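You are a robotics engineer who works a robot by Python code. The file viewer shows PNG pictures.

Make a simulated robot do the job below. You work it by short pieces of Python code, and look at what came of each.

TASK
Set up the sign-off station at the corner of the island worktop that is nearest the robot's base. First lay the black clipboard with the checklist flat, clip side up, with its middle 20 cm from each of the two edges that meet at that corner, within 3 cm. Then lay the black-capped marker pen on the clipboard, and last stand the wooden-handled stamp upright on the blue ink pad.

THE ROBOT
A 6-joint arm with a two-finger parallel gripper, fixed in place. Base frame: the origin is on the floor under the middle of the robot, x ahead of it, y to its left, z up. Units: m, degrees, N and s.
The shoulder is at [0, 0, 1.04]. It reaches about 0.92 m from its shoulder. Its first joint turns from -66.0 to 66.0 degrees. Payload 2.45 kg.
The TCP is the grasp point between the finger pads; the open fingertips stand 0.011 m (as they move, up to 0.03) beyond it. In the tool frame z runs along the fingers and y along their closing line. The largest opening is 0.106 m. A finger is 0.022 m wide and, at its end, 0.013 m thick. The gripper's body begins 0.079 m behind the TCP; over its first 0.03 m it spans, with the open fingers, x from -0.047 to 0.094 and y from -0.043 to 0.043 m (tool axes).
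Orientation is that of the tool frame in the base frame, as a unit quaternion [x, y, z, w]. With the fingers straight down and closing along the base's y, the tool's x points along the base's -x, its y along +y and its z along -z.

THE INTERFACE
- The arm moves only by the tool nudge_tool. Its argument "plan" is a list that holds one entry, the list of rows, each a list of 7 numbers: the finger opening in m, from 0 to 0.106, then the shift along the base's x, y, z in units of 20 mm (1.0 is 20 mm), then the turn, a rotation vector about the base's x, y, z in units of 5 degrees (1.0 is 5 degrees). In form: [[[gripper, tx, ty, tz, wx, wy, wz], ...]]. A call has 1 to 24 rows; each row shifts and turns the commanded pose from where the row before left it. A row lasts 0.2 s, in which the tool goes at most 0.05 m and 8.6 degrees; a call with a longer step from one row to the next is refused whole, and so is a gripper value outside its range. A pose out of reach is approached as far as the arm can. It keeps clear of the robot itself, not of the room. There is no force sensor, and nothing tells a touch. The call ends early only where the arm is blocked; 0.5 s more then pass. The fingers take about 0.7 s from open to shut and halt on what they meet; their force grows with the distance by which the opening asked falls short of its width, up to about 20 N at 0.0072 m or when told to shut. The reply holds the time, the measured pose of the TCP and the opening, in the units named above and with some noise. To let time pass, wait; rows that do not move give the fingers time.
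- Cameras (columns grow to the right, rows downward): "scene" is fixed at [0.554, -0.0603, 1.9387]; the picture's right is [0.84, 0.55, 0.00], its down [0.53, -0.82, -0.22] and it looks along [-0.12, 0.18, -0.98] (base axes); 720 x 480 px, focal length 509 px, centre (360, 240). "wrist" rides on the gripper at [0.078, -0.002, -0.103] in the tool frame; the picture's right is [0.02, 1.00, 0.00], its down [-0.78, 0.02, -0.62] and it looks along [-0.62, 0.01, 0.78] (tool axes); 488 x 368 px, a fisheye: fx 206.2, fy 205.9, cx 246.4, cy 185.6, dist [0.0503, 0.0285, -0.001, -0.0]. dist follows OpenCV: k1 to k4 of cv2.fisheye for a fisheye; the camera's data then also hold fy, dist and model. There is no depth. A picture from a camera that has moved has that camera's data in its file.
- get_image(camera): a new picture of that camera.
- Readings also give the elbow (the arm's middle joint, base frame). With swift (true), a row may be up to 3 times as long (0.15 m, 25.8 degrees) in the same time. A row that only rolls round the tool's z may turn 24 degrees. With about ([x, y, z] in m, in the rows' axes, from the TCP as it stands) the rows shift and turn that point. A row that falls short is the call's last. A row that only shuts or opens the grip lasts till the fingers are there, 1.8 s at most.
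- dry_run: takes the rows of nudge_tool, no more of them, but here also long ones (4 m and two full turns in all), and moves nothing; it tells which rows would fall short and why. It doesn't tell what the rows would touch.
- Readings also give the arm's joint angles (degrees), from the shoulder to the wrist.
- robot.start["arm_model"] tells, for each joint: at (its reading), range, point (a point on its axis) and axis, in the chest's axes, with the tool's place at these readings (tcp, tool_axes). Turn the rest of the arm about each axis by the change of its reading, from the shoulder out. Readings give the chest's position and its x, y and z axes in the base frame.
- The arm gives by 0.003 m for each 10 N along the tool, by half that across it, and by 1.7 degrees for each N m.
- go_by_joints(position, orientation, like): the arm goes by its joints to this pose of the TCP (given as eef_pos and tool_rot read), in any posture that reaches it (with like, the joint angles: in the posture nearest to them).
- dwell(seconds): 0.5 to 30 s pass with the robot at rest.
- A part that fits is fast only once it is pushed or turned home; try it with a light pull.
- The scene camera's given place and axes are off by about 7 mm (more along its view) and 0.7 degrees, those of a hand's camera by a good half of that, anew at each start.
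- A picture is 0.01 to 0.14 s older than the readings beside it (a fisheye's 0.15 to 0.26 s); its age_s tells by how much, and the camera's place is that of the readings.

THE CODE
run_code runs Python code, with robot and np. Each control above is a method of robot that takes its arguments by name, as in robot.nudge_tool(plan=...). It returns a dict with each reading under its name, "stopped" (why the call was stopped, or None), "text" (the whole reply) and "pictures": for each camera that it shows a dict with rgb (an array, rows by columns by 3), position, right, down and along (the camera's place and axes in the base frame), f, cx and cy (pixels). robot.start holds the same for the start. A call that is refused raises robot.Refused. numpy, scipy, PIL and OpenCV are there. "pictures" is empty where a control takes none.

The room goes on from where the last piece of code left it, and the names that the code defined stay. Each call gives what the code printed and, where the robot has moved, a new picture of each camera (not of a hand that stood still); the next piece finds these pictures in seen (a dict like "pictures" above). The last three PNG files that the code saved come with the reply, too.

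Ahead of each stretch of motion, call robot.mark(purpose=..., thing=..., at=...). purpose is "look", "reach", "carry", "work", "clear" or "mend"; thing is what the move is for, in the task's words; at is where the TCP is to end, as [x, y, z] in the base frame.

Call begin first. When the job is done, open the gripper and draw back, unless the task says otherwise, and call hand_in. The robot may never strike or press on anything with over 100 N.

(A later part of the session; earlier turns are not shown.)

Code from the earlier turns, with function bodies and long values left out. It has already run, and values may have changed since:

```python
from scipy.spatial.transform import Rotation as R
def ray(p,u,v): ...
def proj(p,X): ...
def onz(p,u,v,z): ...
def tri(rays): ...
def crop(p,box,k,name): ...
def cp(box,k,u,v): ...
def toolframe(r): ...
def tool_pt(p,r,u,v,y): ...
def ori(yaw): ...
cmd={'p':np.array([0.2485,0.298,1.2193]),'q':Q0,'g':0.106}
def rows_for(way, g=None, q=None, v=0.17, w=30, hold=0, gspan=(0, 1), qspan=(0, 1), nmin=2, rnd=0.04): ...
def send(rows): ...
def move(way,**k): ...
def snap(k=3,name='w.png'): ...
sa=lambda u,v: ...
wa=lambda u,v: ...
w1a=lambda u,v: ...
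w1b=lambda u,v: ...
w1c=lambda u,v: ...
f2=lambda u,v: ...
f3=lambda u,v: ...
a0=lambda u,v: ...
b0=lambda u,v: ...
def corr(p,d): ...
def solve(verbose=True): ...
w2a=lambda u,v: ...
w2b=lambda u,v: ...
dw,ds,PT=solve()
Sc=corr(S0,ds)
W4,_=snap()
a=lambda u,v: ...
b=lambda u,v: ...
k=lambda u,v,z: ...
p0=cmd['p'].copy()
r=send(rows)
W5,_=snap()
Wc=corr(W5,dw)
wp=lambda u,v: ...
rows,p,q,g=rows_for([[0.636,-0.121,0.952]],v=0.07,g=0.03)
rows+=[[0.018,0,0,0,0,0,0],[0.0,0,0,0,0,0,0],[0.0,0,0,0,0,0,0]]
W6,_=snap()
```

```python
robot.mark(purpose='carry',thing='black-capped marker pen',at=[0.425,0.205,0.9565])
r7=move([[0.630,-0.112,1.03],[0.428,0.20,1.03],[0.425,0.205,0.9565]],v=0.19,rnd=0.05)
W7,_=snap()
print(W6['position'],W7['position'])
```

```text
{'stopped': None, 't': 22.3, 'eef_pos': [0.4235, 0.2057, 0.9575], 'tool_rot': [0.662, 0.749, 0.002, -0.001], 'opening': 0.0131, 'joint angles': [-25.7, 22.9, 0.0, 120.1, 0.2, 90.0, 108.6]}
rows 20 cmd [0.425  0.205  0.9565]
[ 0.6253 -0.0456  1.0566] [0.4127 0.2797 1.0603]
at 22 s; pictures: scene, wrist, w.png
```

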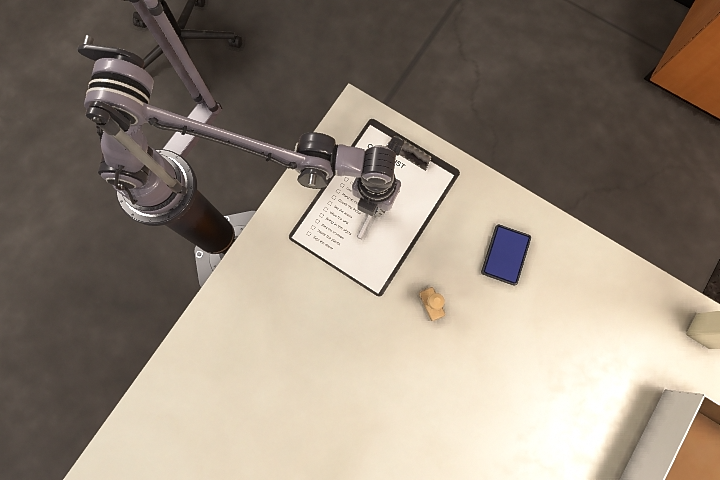

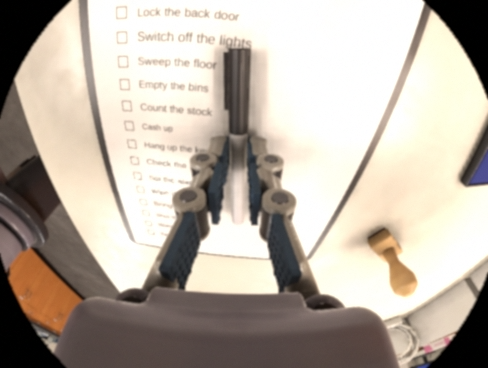

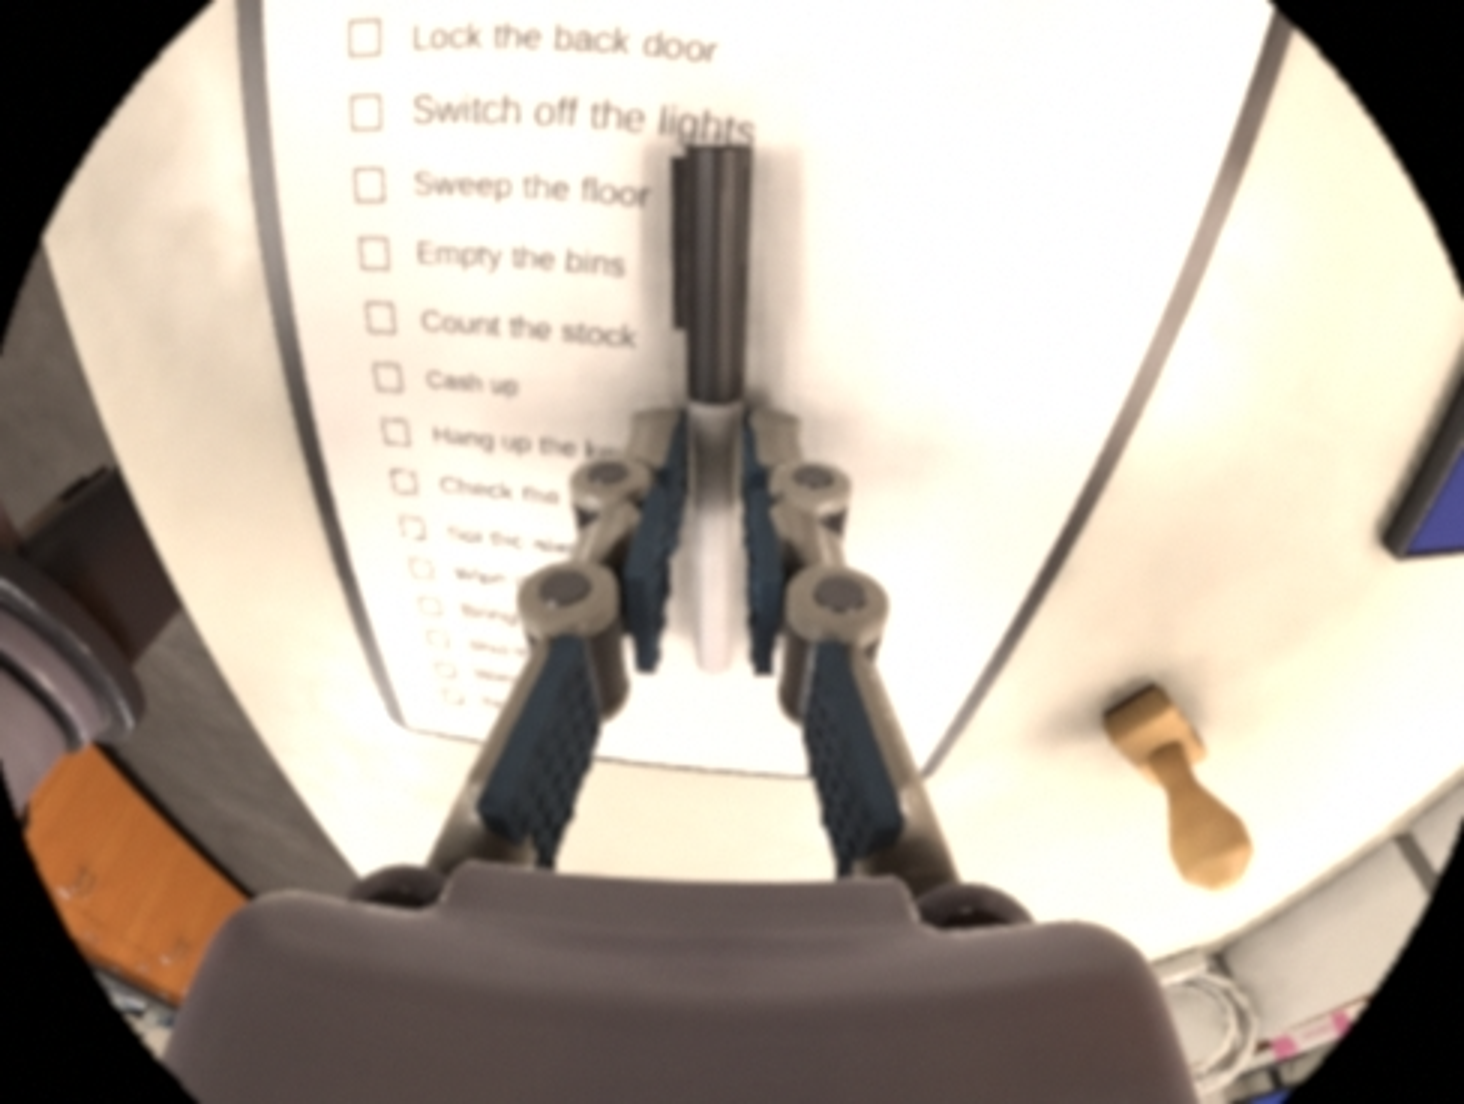

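```python
crop(W7,(350,215,435,305),10,'a.png');crop(W4,(45,240,115,315),10,'b.png');crop(W7,(440,100,488,200),10,'c.png')
```

```text
at 22 s; pictures: a.png, b.png, c.png
```

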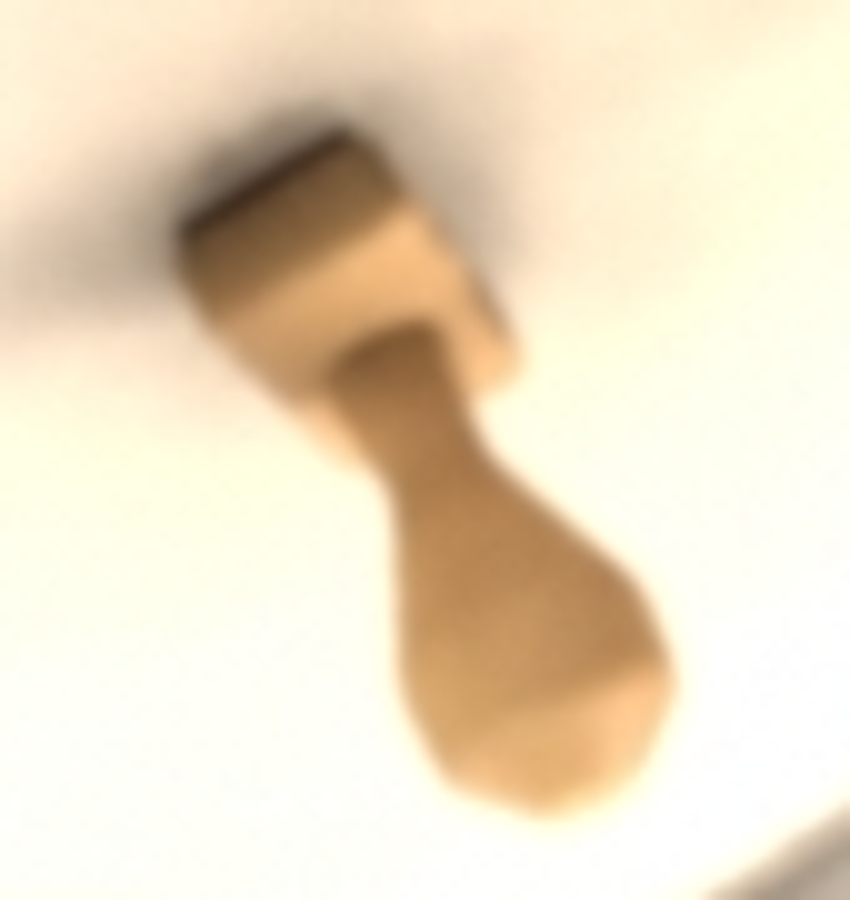

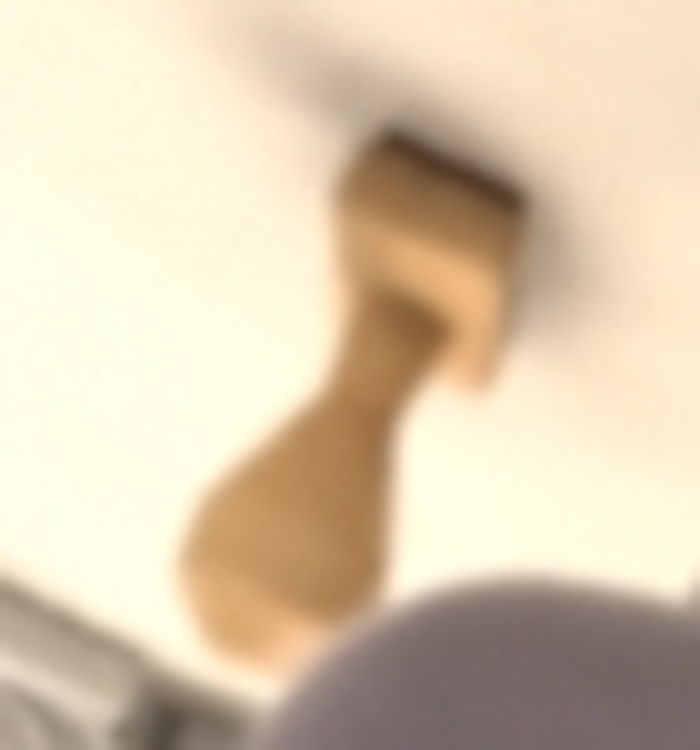

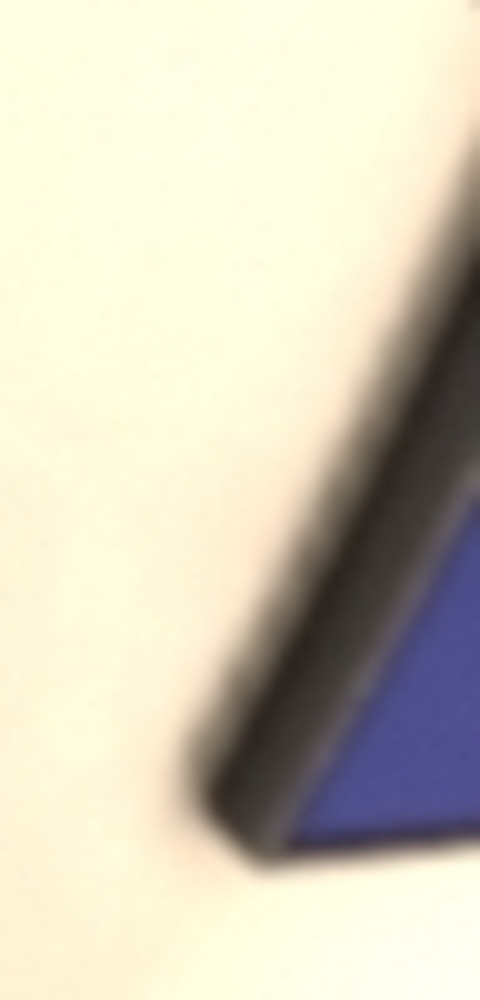

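```python
C7=corr(W7,dw);C4=corr(W4,dw)
A=lambda u,v:ray(C7,*cp((350,215),10,u,v));Bq=lambda u,v:ray(C4,*cp((45,240),10,u,v));Sx=lambda u,v:ray(Sc,*cp((400,210),8,u,v))
def show(n,rs):
    X,e=tri(rs);print(n,X.round(4),np.round(e,4));return X
kn=show('knob',[A(538,680),Bq(285,570),Sx(290,732)])
show('top',[A(580,768),Sx(297,725)])
show('neck',[A(435,462),Bq(362,410)])
show('blk1',[A(215,322),Bq(336,200),Sx(155,668)])
show('blk2',[A(412,200),Bq(515,275),Sx(260,615)])
show('bot1',[A(178,235),Bq(392,128)])
show('bot2',[A(345,127),Bq(530,200)])
o,d1=A(403,690);_,d2=A(675,670);print('knob dia',np.linalg.norm(d1-d2)*np.linalg.norm(kn-o))
show('padD',[ray(C7,*cp((440,100),10,285,842)),Sx(678,492)])
show('padD outer top',[ray(C7,*cp((440,100),10,258,868)),Sx(664,503)])
print(onz(C7,*cp((440,100),10,203,800),0.922))
```

```text
knob [0.6251 0.1035 0.9839] [0.0018 0.001  0.0017]
top [0.6249 0.1039 0.9943] [0.0016 0.0016]
neck [0.6013 0.1254 0.9658] [0.0001 0.0001]
blk1 [0.5935 0.1079 0.9358] [0.0029 0.001  0.0032]
blk2 [0.608  0.1331 0.9359] [0.0013 0.0014 0.0027]
bot1 [0.5953 0.11   0.9221] [0.0004 0.0004]
bot2 [0.6019 0.1361 0.9268] [0. 0.]
knob dia 0.031062408226059032
padD [0.6787 0.2162 0.9322] [0.0009 0.0009]
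padD outer top [0.6772 0.2121 0.9322] [0.0011 0.0011]
[0.67698759 0.21466808 0.922     ]
at 22 s; pictures: none, as the robot has not moved
```

```python
p0=cmd['p'].copy()
robot.mark(purpose='clear',thing='black-capped marker pen',at=[float(p0[0]),float(p0[1]),0.98])
rows=[[0.010,0,0,-0.04,0,0,0],[0.02,0,0,0,0,0,0],[0.03,0,0,0,0,0,0],[0.034,0,0,0,0,0,0],[0.036,0,0,0.34,0,0,0],[0.038,0,0,0.9,0,0,0]]
r=send(rows);cmd.update(p=p0+[0,0,0.024],g=0.038)
assert r['stopped'] is None and r['opening']>0.03
robot.mark(purpose='reach',thing='wooden-handled stamp',at=[0.624,0.102,1.001])
r8=move([[0.455,0.19,1.052],[0.61,0.109,1.052],[0.624,0.102,1.04]],g=0.06,v=0.2,rnd=0.05)
W8,_=snap()
crop(W8,(170,60,320,230),6,'a.png')
```

```text
{'stopped': None, 't': 24.9, 'eef_pos': [0.424, 0.2046, 0.9821], 'tool_rot': [0.662, 0.749, 0.001, -0.002], 'opening': 0.0378, 'joint angles': [-25.7, 20.9, 0.0, 115.5, 0.2, 90.0, 108.6]}
{'stopped': None, 't': 27.7, 'eef_pos': [0.6245, 0.1004, 1.0398], 'tool_rot': [0.662, 0.75, -0.002, 0.001], 'opening': 0.0594, 'joint angles': [-9.3, 52.2, 0.0, 83.1, -0.2, 90.0, 92.2]}
rows 10 cmd [0.624 0.102 1.04 ]
at 28 s; pictures: scene, wrist, w.png, a.png
```

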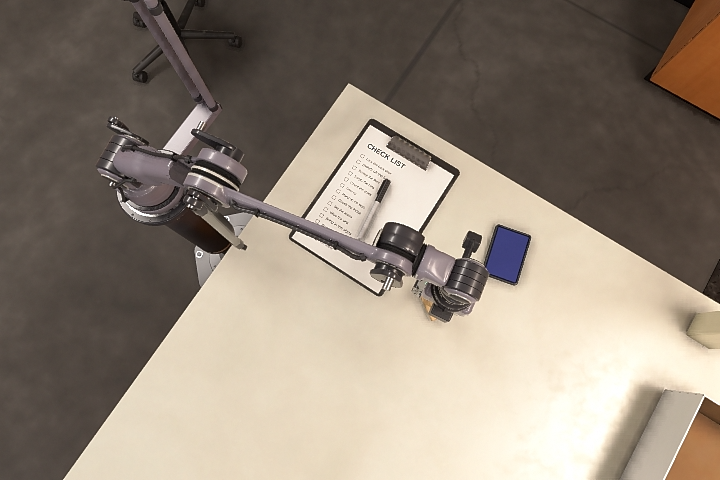

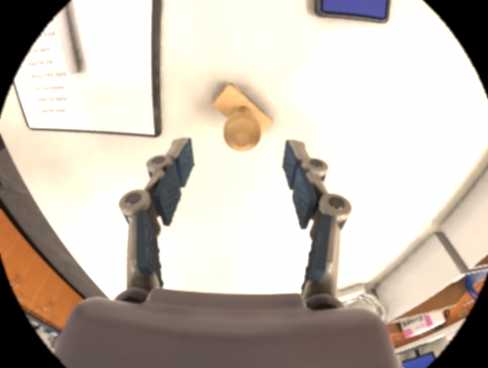

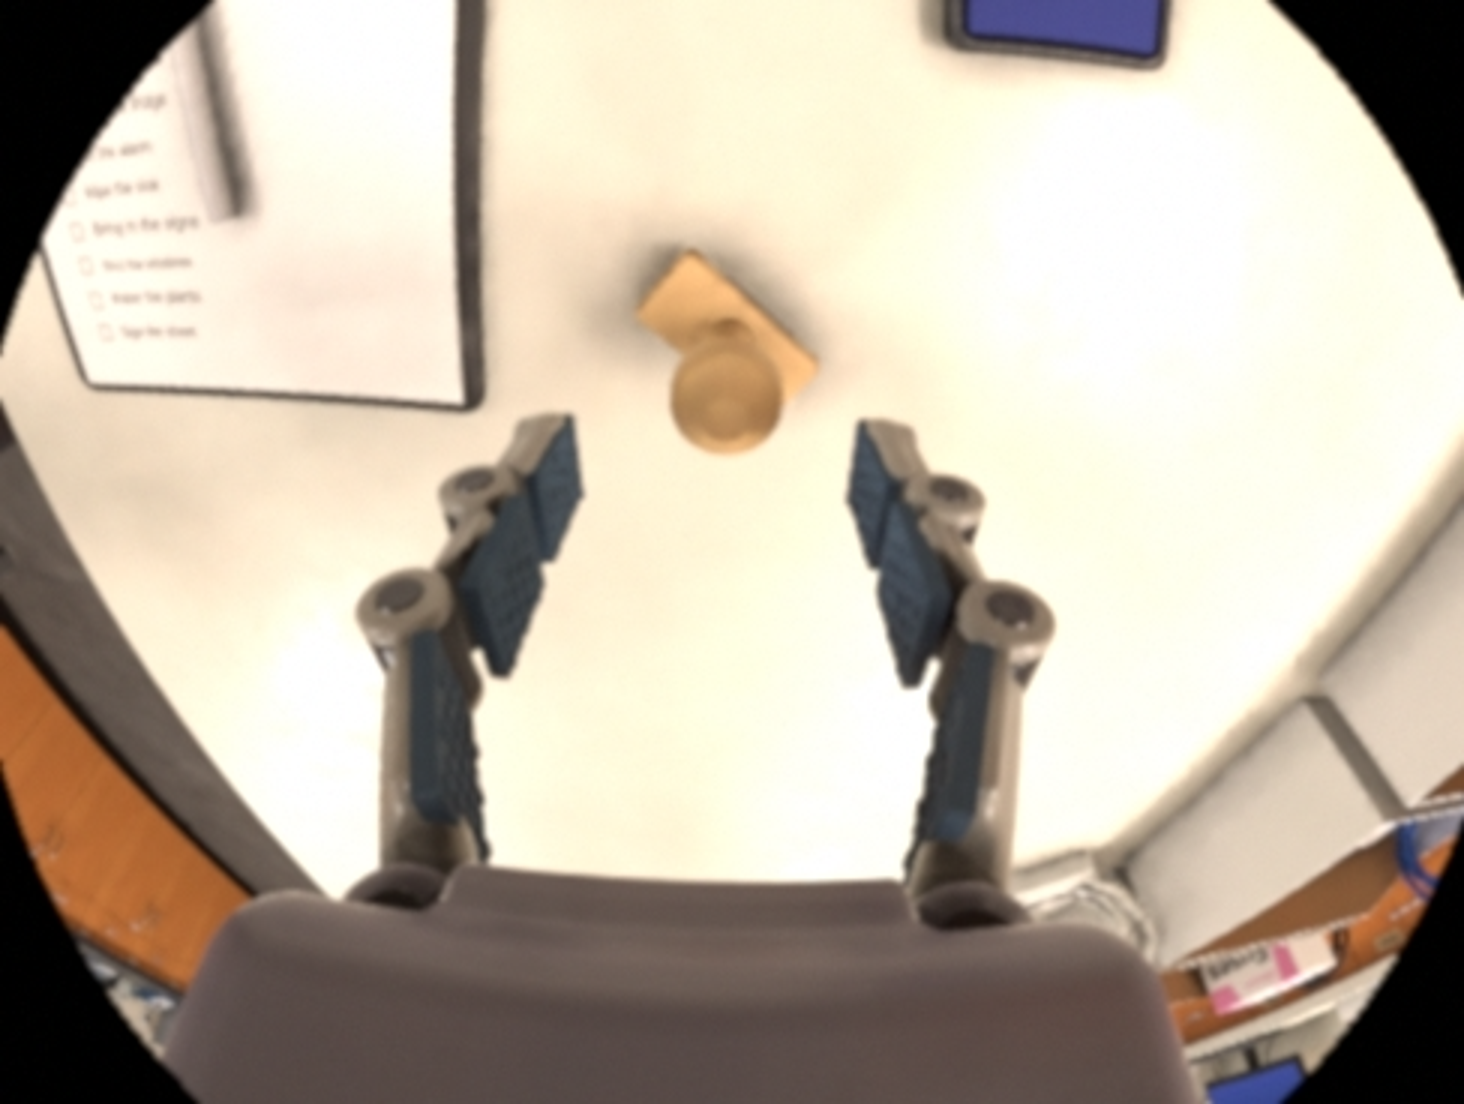

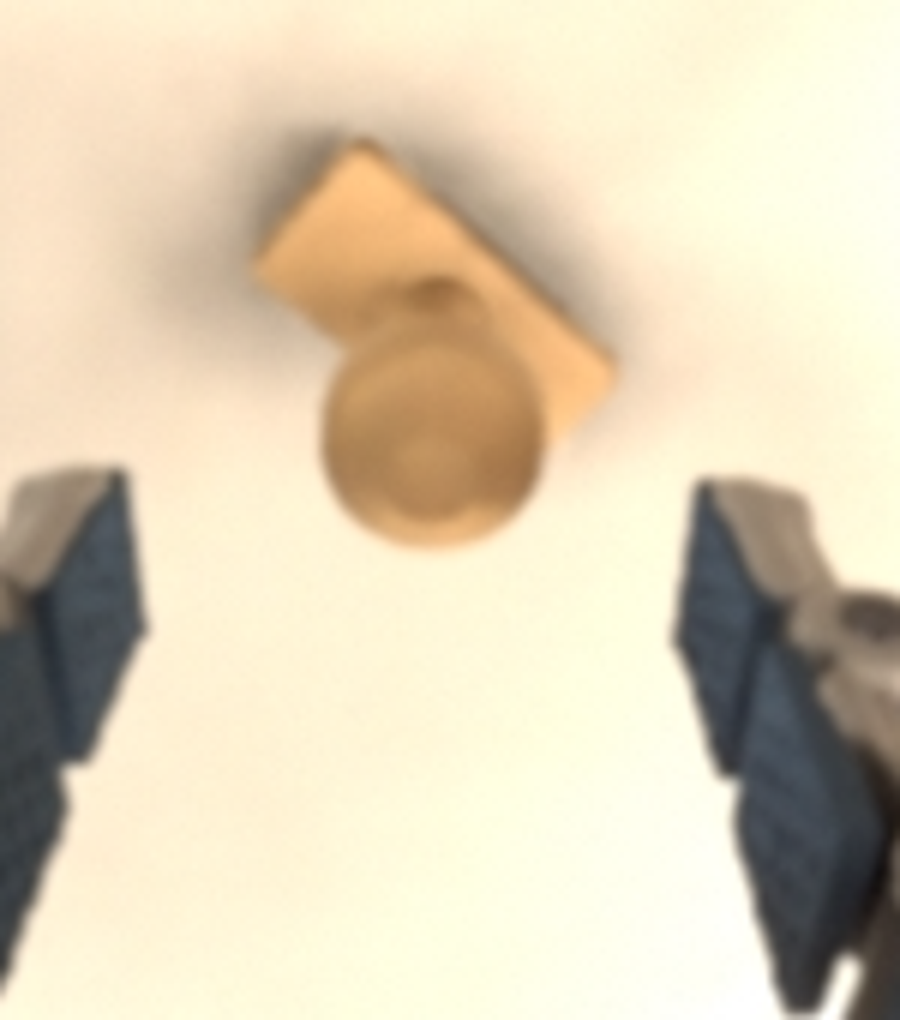

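```python
C8=corr(W8,dw);D=lambda u,v:cp((170,60),6,u,v)
print('knob',onz(C8,*D(433,438),0.984).round(4))
show('knob',[A(538,680),Bq(285,570),ray(C8,*D(433,438))])
b1,b2,b3=[onz(C8,*D(*uv),0.938) for uv in [(252,268),(362,138),(622,368)]]
print(b1,b2,b3,(b1+b3)/2,np.degrees(np.arctan2(*(b3-b2)[1::-1])))
print('pad',onz(C8,*f3(966,33),0.932),onz(C8,*f3(1153,56),0.932))
for yaw in (-126,):
    print(robot.dry_run(plan=[[[0.03,0,0,-2,0,0,0],[0.03,3.7,8.45,2,0,0,(yaw+83)/5],[0.03,0,0,-1.5,0,0,0]]])['text'])
```

```text
knob [0.6259 0.1051 0.984 ]
knob [0.6254 0.1047 0.9841] [0.0009 0.0014 0.0006]
[0.59358515 0.11180139 0.938     ] [0.60928231 0.13576594 0.938     ] [0.65818439 0.10309362 0.938     ] [0.62588477 0.10744751 0.938     ] -33.747569174009044
pad [0.68094829 0.218233   0.932     ] [0.74400387 0.23225326 0.932     ]
would fall short: row 2, 3 (row 2: the arm is stretched; short by 0.13 m and 29.0 degrees; no clear posture reaches the last pose from here)
at 28 s; pictures: scene, wrist
```

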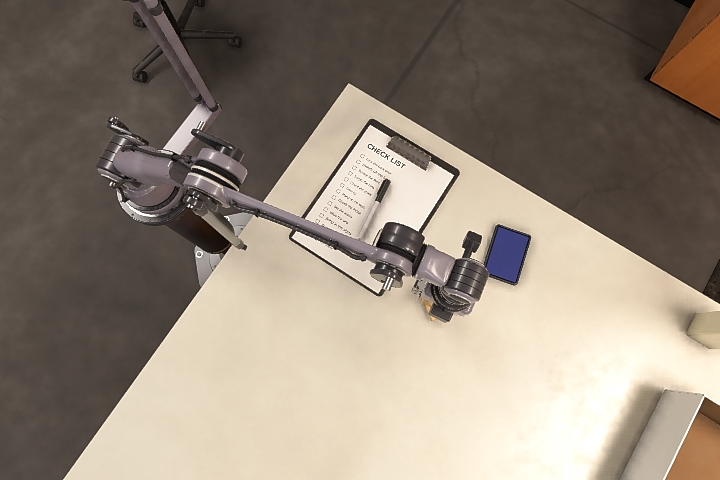

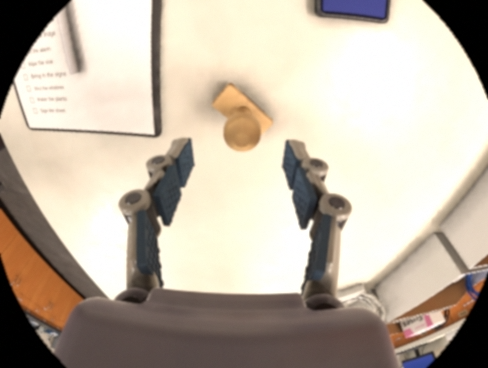

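```python
def lean(psi,th):
    a,t=np.radians([psi,th])
    z=np.array([np.sin(t)*np.cos(a),np.sin(t)*np.sin(a),-np.cos(t)]);x=np.array([np.cos(t)*np.cos(a),np.cos(t)*np.sin(a),np.sin(t)])
    return R.from_matrix(np.array([x,np.cross(z,x),z]).T)
def dry(poses,g=0.03):
    p,q=cmd['p'],cmd['q'];rows=[]
    for P,Q in poses:
        rows.append([g]+[float(x) for x in np.r_[(P-p)/.02,(Q*q.inv()).as_rotvec(degrees=True)/5]]);p,q=P,Q
    return robot.dry_run(plan=[rows])['text']
knob=np.array([0.6257,0.105,0.984]);padc=np.array([0.700,0.2725,0.994])
for th in (30,35,40):
  for pp in (30,35,40):
    Qa,Qb=lean(pp+43,th),lean(pp,th)
    Pa=knob-Qa.apply([0,0,.016]);Pb=padc-Qb.apply([0,0,.016]);up=np.array([0,0,.04])
    print(th,pp,dry([(Pa,Qa),(Pa+up,Qa),(Pb+up,Qb),(Pb,Qb),(Pb-Qb.apply([0,0,.09]),Qb)]))
```

```text
30 30 every row is in reach
30 35 every row is in reach
30 40 every row is in reach
35 30 every row is in reach
35 35 every row is in reach
35 40 every row is in reach
40 30 every row is in reach
40 35 every row is in reach
40 40 every row is in reach
at 28 s; pictures: scene, wrist
```

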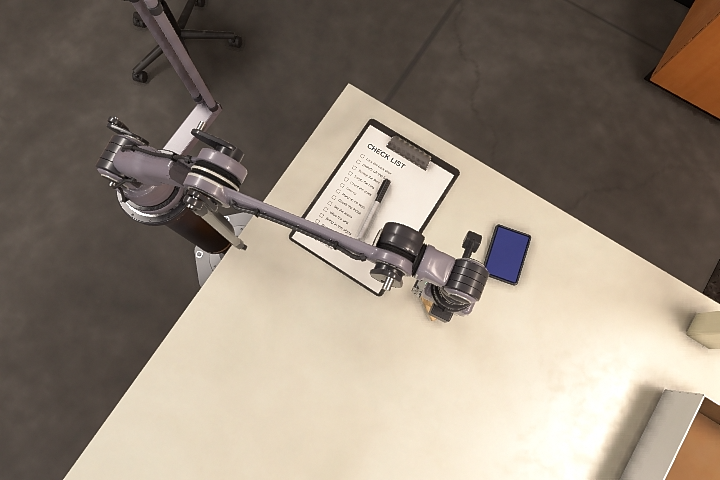

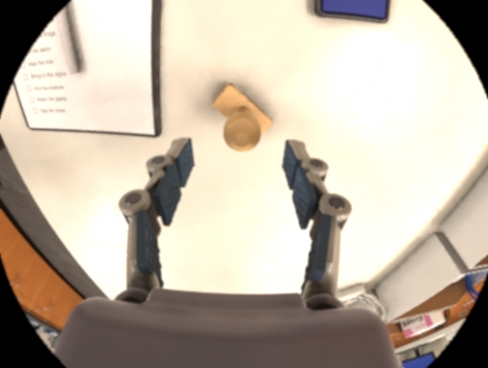

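```python
Qa,Qb=lean(80,33),lean(37,33)
Pa=knob-Qa.apply([0,0,.016]);print(Pa)
robot.mark(purpose='reach',thing='wooden-handled stamp',at=[float(x) for x in Pa])
r9=move([Pa-Qa.apply([0,0,.028]),Pa],q=Qa,g=0.054,v=0.08,w=35,qspan=(0,0.8),gspan=(0.6,1))
W9,_=snap()
crop(W9,(170,80,320,250),6,'a.png')
print(Qa.as_quat())
```

```text
[0.62418679 0.09641816 0.99741873]
{'stopped': None, 't': 30.4, 'eef_pos': [0.6244, 0.0964, 0.9975], 'tool_rot': [0.734, 0.616, 0.219, -0.182], 'opening': 0.0533, 'joint angles': [2.4, 45.8, 0.0, 104.3, 32.8, 85.7, 96.3]}
rows 10 cmd [0.6242 0.0964 0.9974]
[ 0.73449853  0.61631745  0.21756838 -0.18256154]
at 30 s; pictures: scene, wrist, w.png, a.png
```

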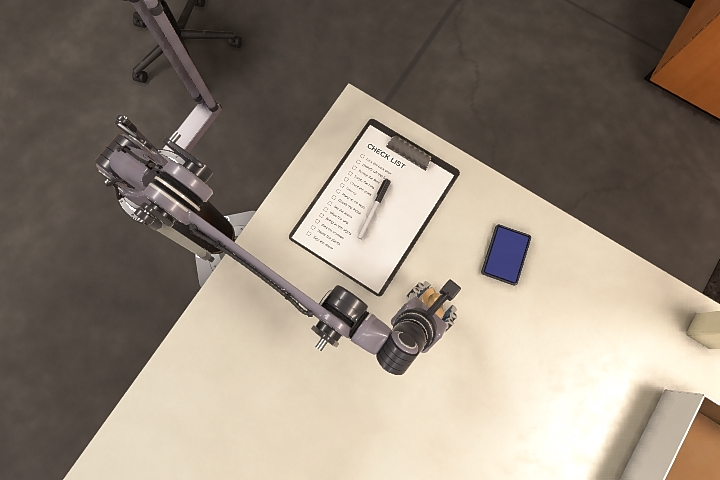

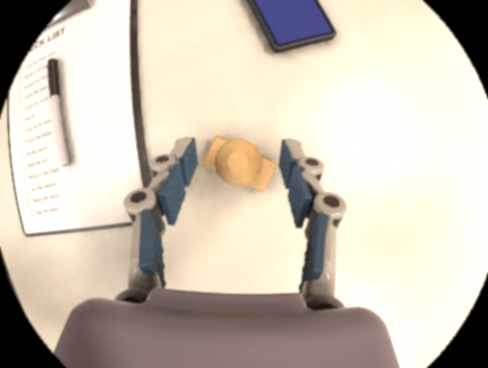

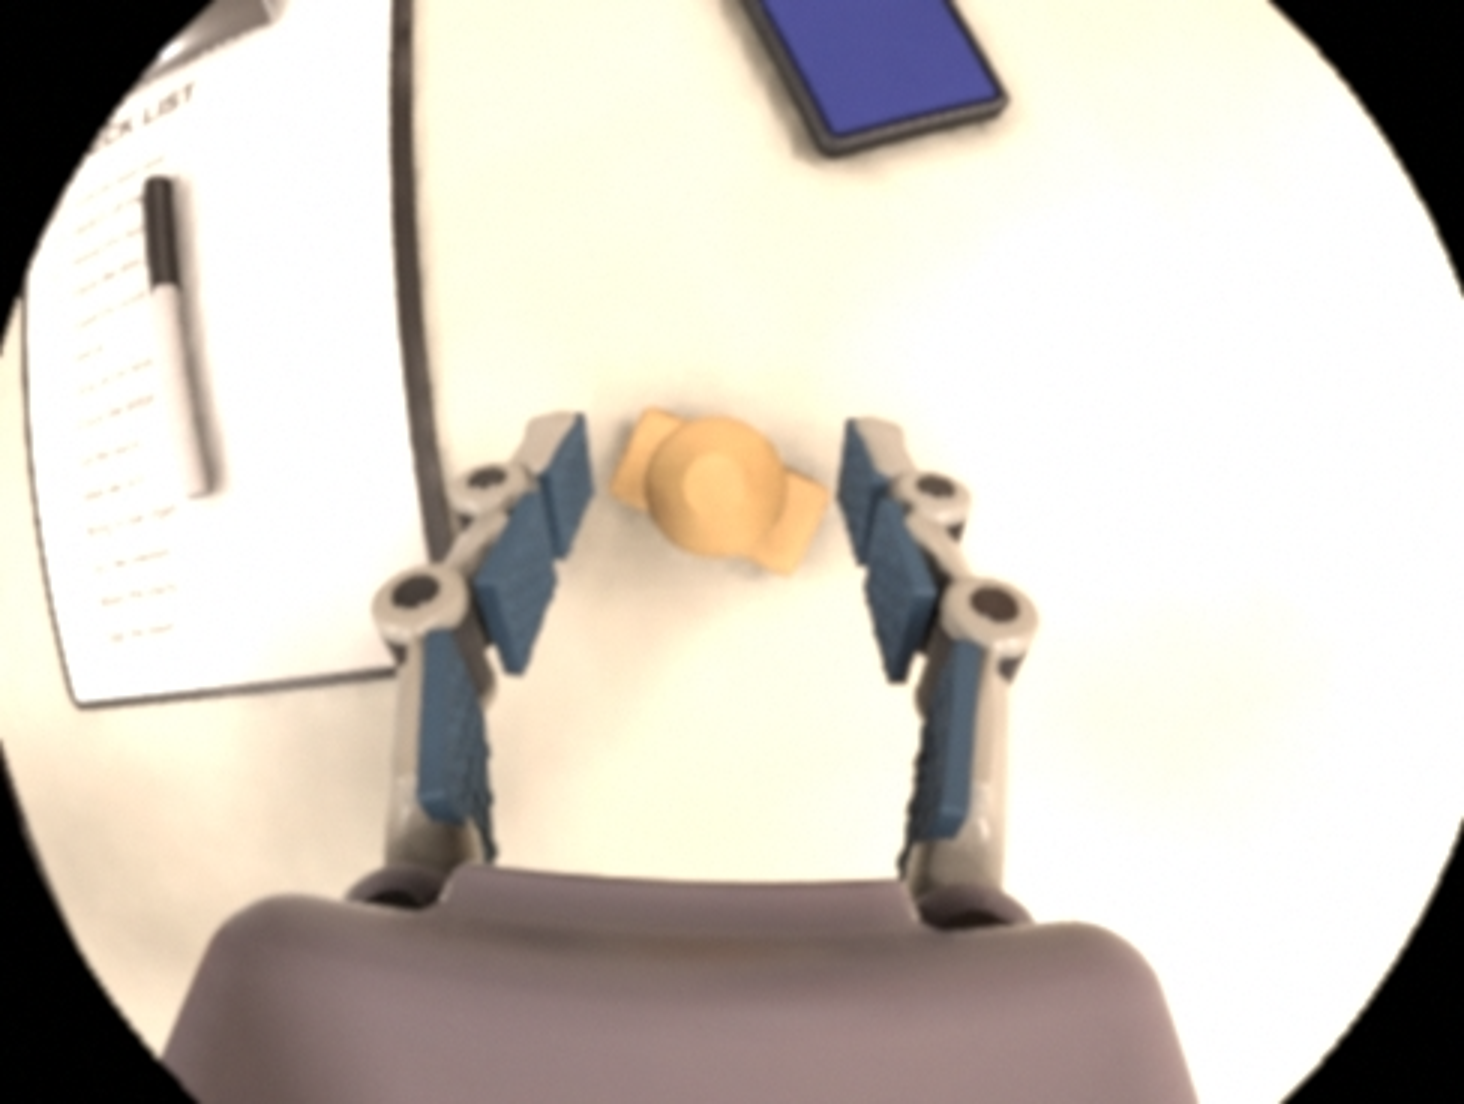

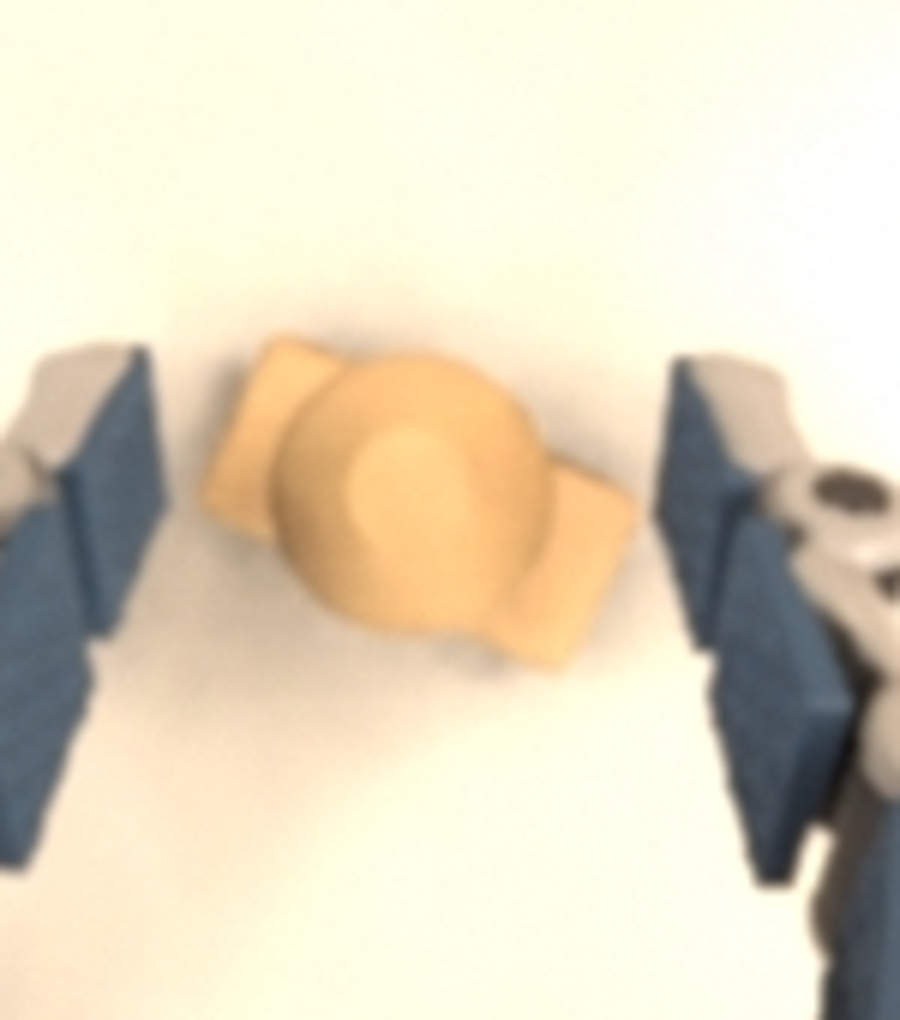

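```python
C9=corr(W9,dw)
pD,pC=onz(C9,*f3(836,137),0.932),onz(C9,*f3(998,93),0.932);print(pD,pC)
show('padD',[ray(C9,*f3(836,137)),ray(C7,*cp((440,100),10,285,842))])
print('knob',onz(C9,*cp((170,80),6,412,494),0.984))
r10=send([[0.044,0,0,0,0,0,0],[0.034,0,0,0,0,0,0],[0.018,0,0,0,0,0,0],[0.018,0,0,0,0,0,0]]);cmd['g']=0.018
W10,_=snap()
```

```text
[0.68462802 0.21669658 0.932     ] [0.7487305  0.23360108 0.932     ]
padD [0.6845 0.2166 0.9306] [0.001 0.001]
knob [0.62817513 0.1029542  0.984     ]
{'stopped': None, 't': 32.0, 'eef_pos': [0.6244, 0.0964, 0.9976], 'tool_rot': [0.734, 0.616, 0.219, -0.182], 'opening': 0.0308, 'joint angles': [2.4, 45.8, 0.0, 104.2, 32.8, 85.7, 96.3]}
at 32 s; pictures: scene, wrist, w.png
```

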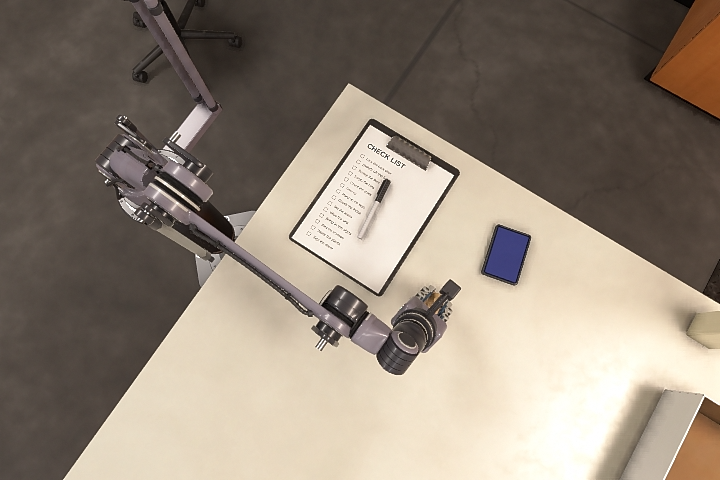

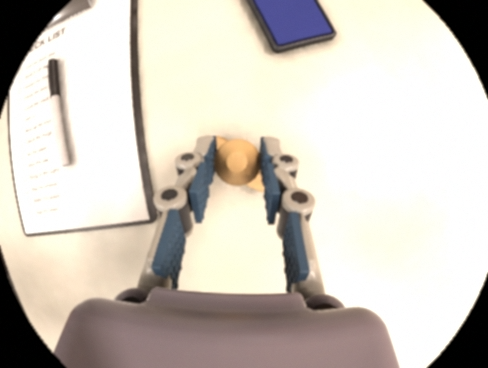

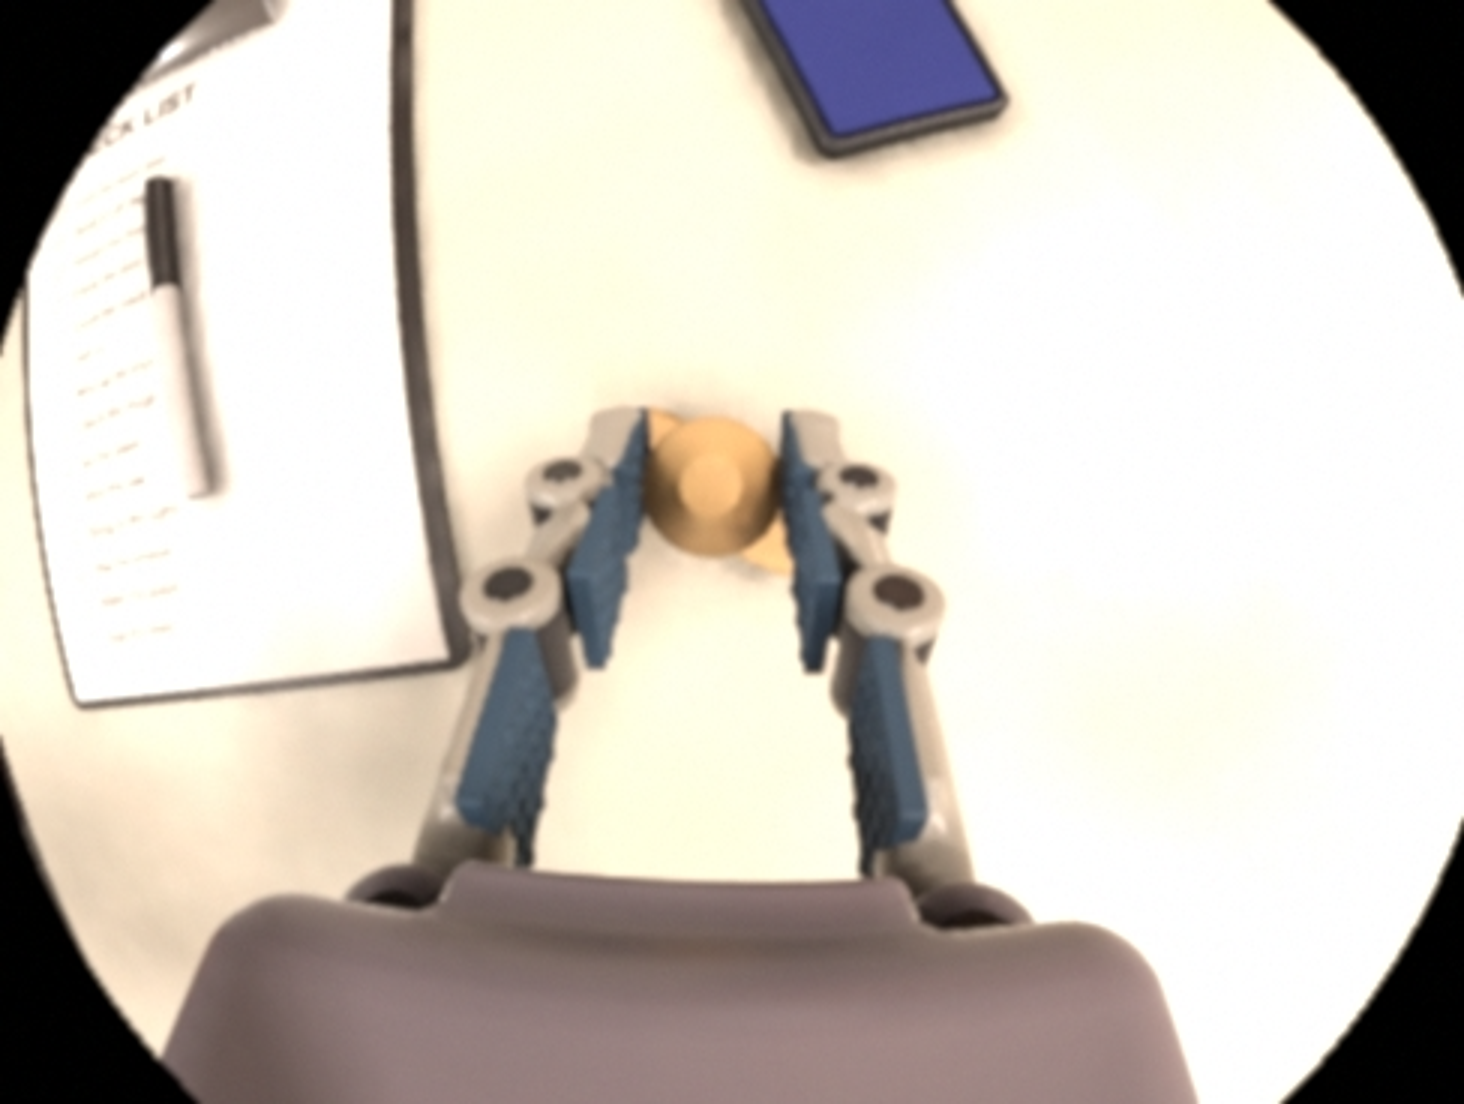

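```python
padc=np.array([0.7015,0.274,0.994]);Pb=padc-Qb.apply([0,0,.016]);print(Pb)
robot.mark(purpose='carry',thing='wooden-handled stamp',at=[float(x) for x in Pb])
r11=move([Pa+[0.002,0.004,.045],Pb+[-0.002,-0.004,.035],Pb+[0,0,.007]],q=Qb,v=0.13,w=35,qspan=(0.15,0.85),rnd=0.03)
W11,_=snap()
crop(W11,(150,70,330,250),6,'a.png')
```

```text
[0.69454051 0.26875565 1.00741873]
{'stopped': None, 't': 35.3, 'eef_pos': [0.6949, 0.2681, 1.0161], 'tool_rot': [0.909, 0.304, 0.269, -0.091], 'opening': 0.0308, 'joint angles': [-18.0, 50.6, 0.0, 96.5, 12.1, 59.0, 157.6]}
rows 14 cmd [0.6945 0.2688 1.0144]
at 35 s; pictures: scene, wrist, w.png, a.png
```

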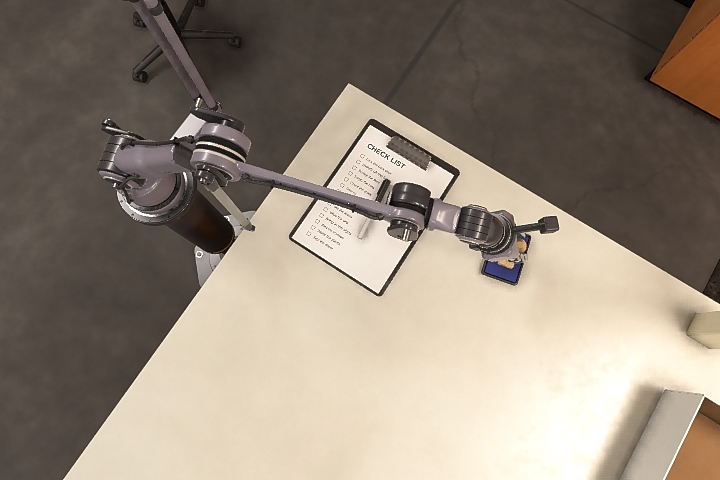

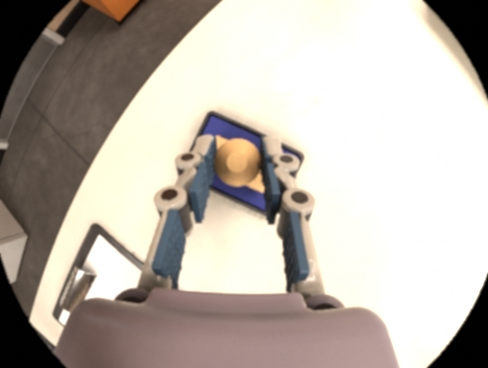

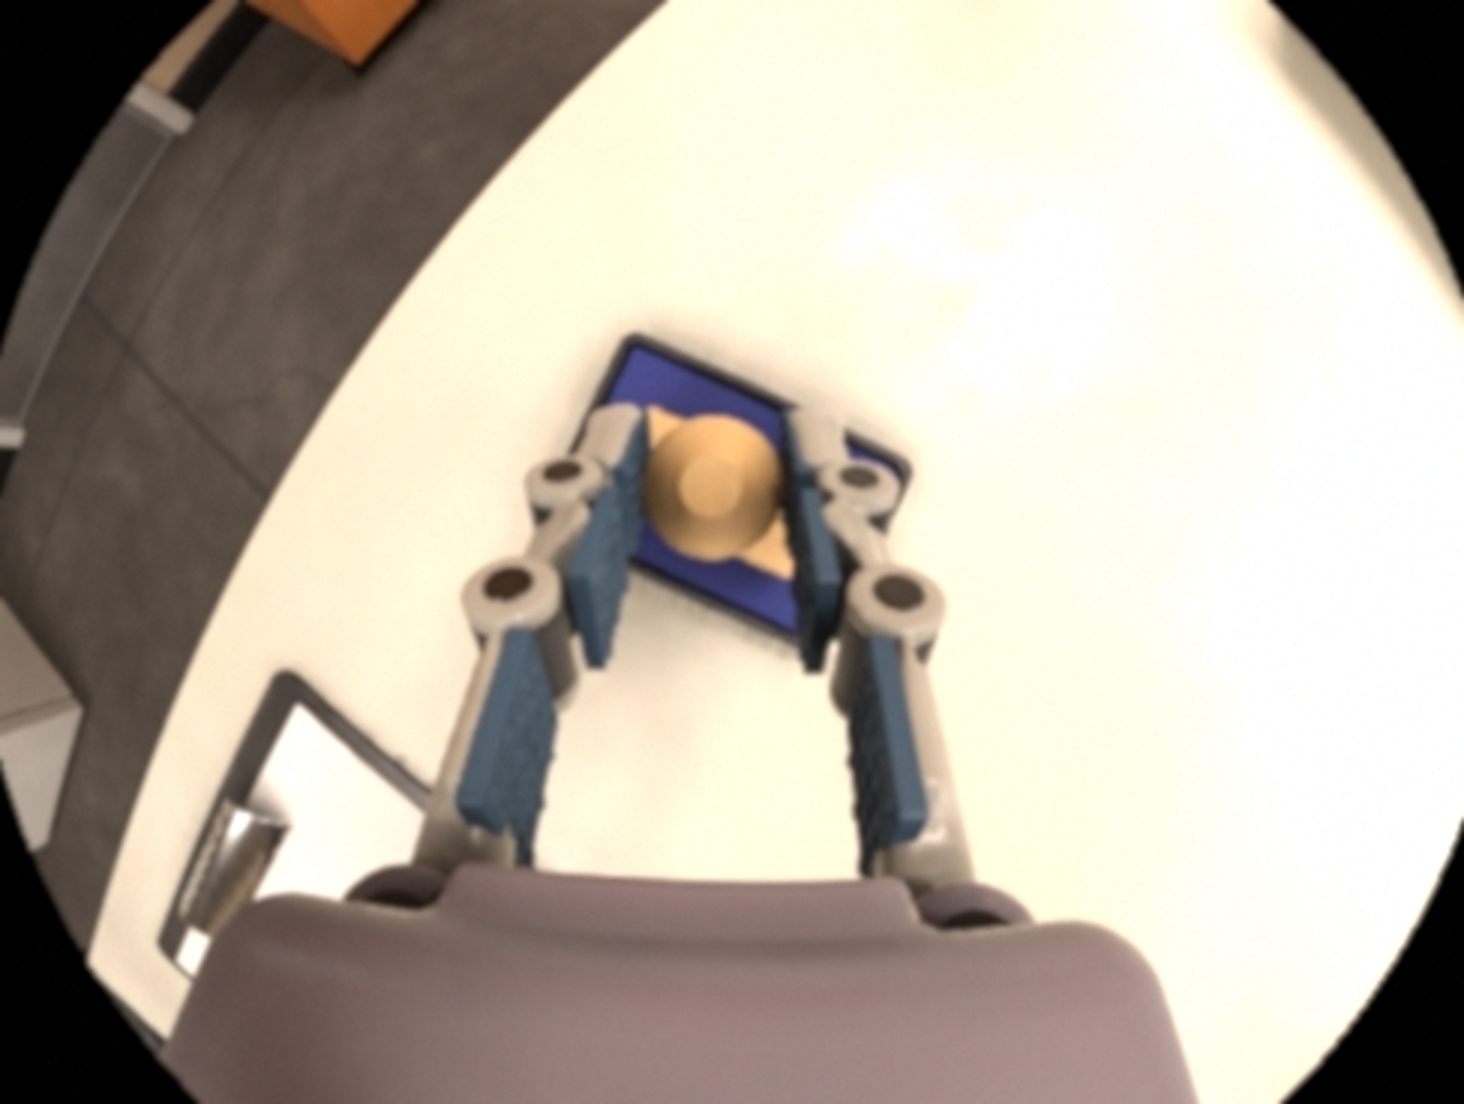

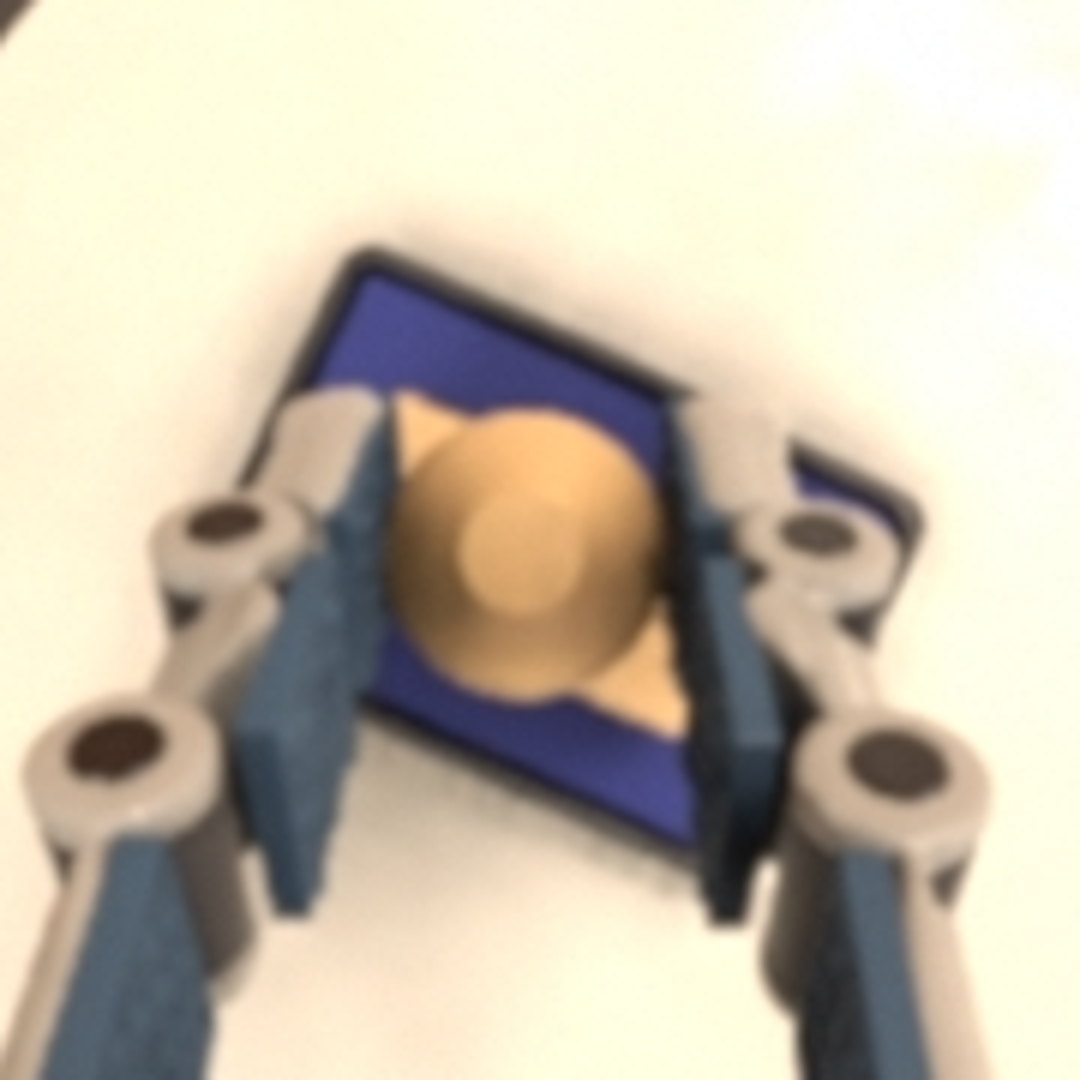

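```python
robot.mark(purpose='carry',thing='wooden-handled stamp',at=[0.6945,0.2688,1.007])
r12=move([Pb+[0,0,-0.002]],v=0.025,nmin=3)
W12,_=snap()
crop(W12,(150,70,330,250),6,'a.png')
print(W11['position'],W12['position'],W10['position'])
```

```text
{'stopped': None, 't': 36.1, 'eef_pos': [0.6949, 0.2694, 1.0093], 'tool_rot': [0.909, 0.304, 0.27, -0.091], 'opening': 0.0308, 'joint angles': [-18.1, 50.7, 0.0, 97.8, 12.1, 58.9, 157.6]}
rows 3 cmd [0.6945 0.2688 1.0054]
[0.7005 0.2752 1.1438] [0.7001 0.2725 1.1378] [0.6247 0.104  1.1269]
at 36 s; pictures: scene, wrist, w.png, a.png
```

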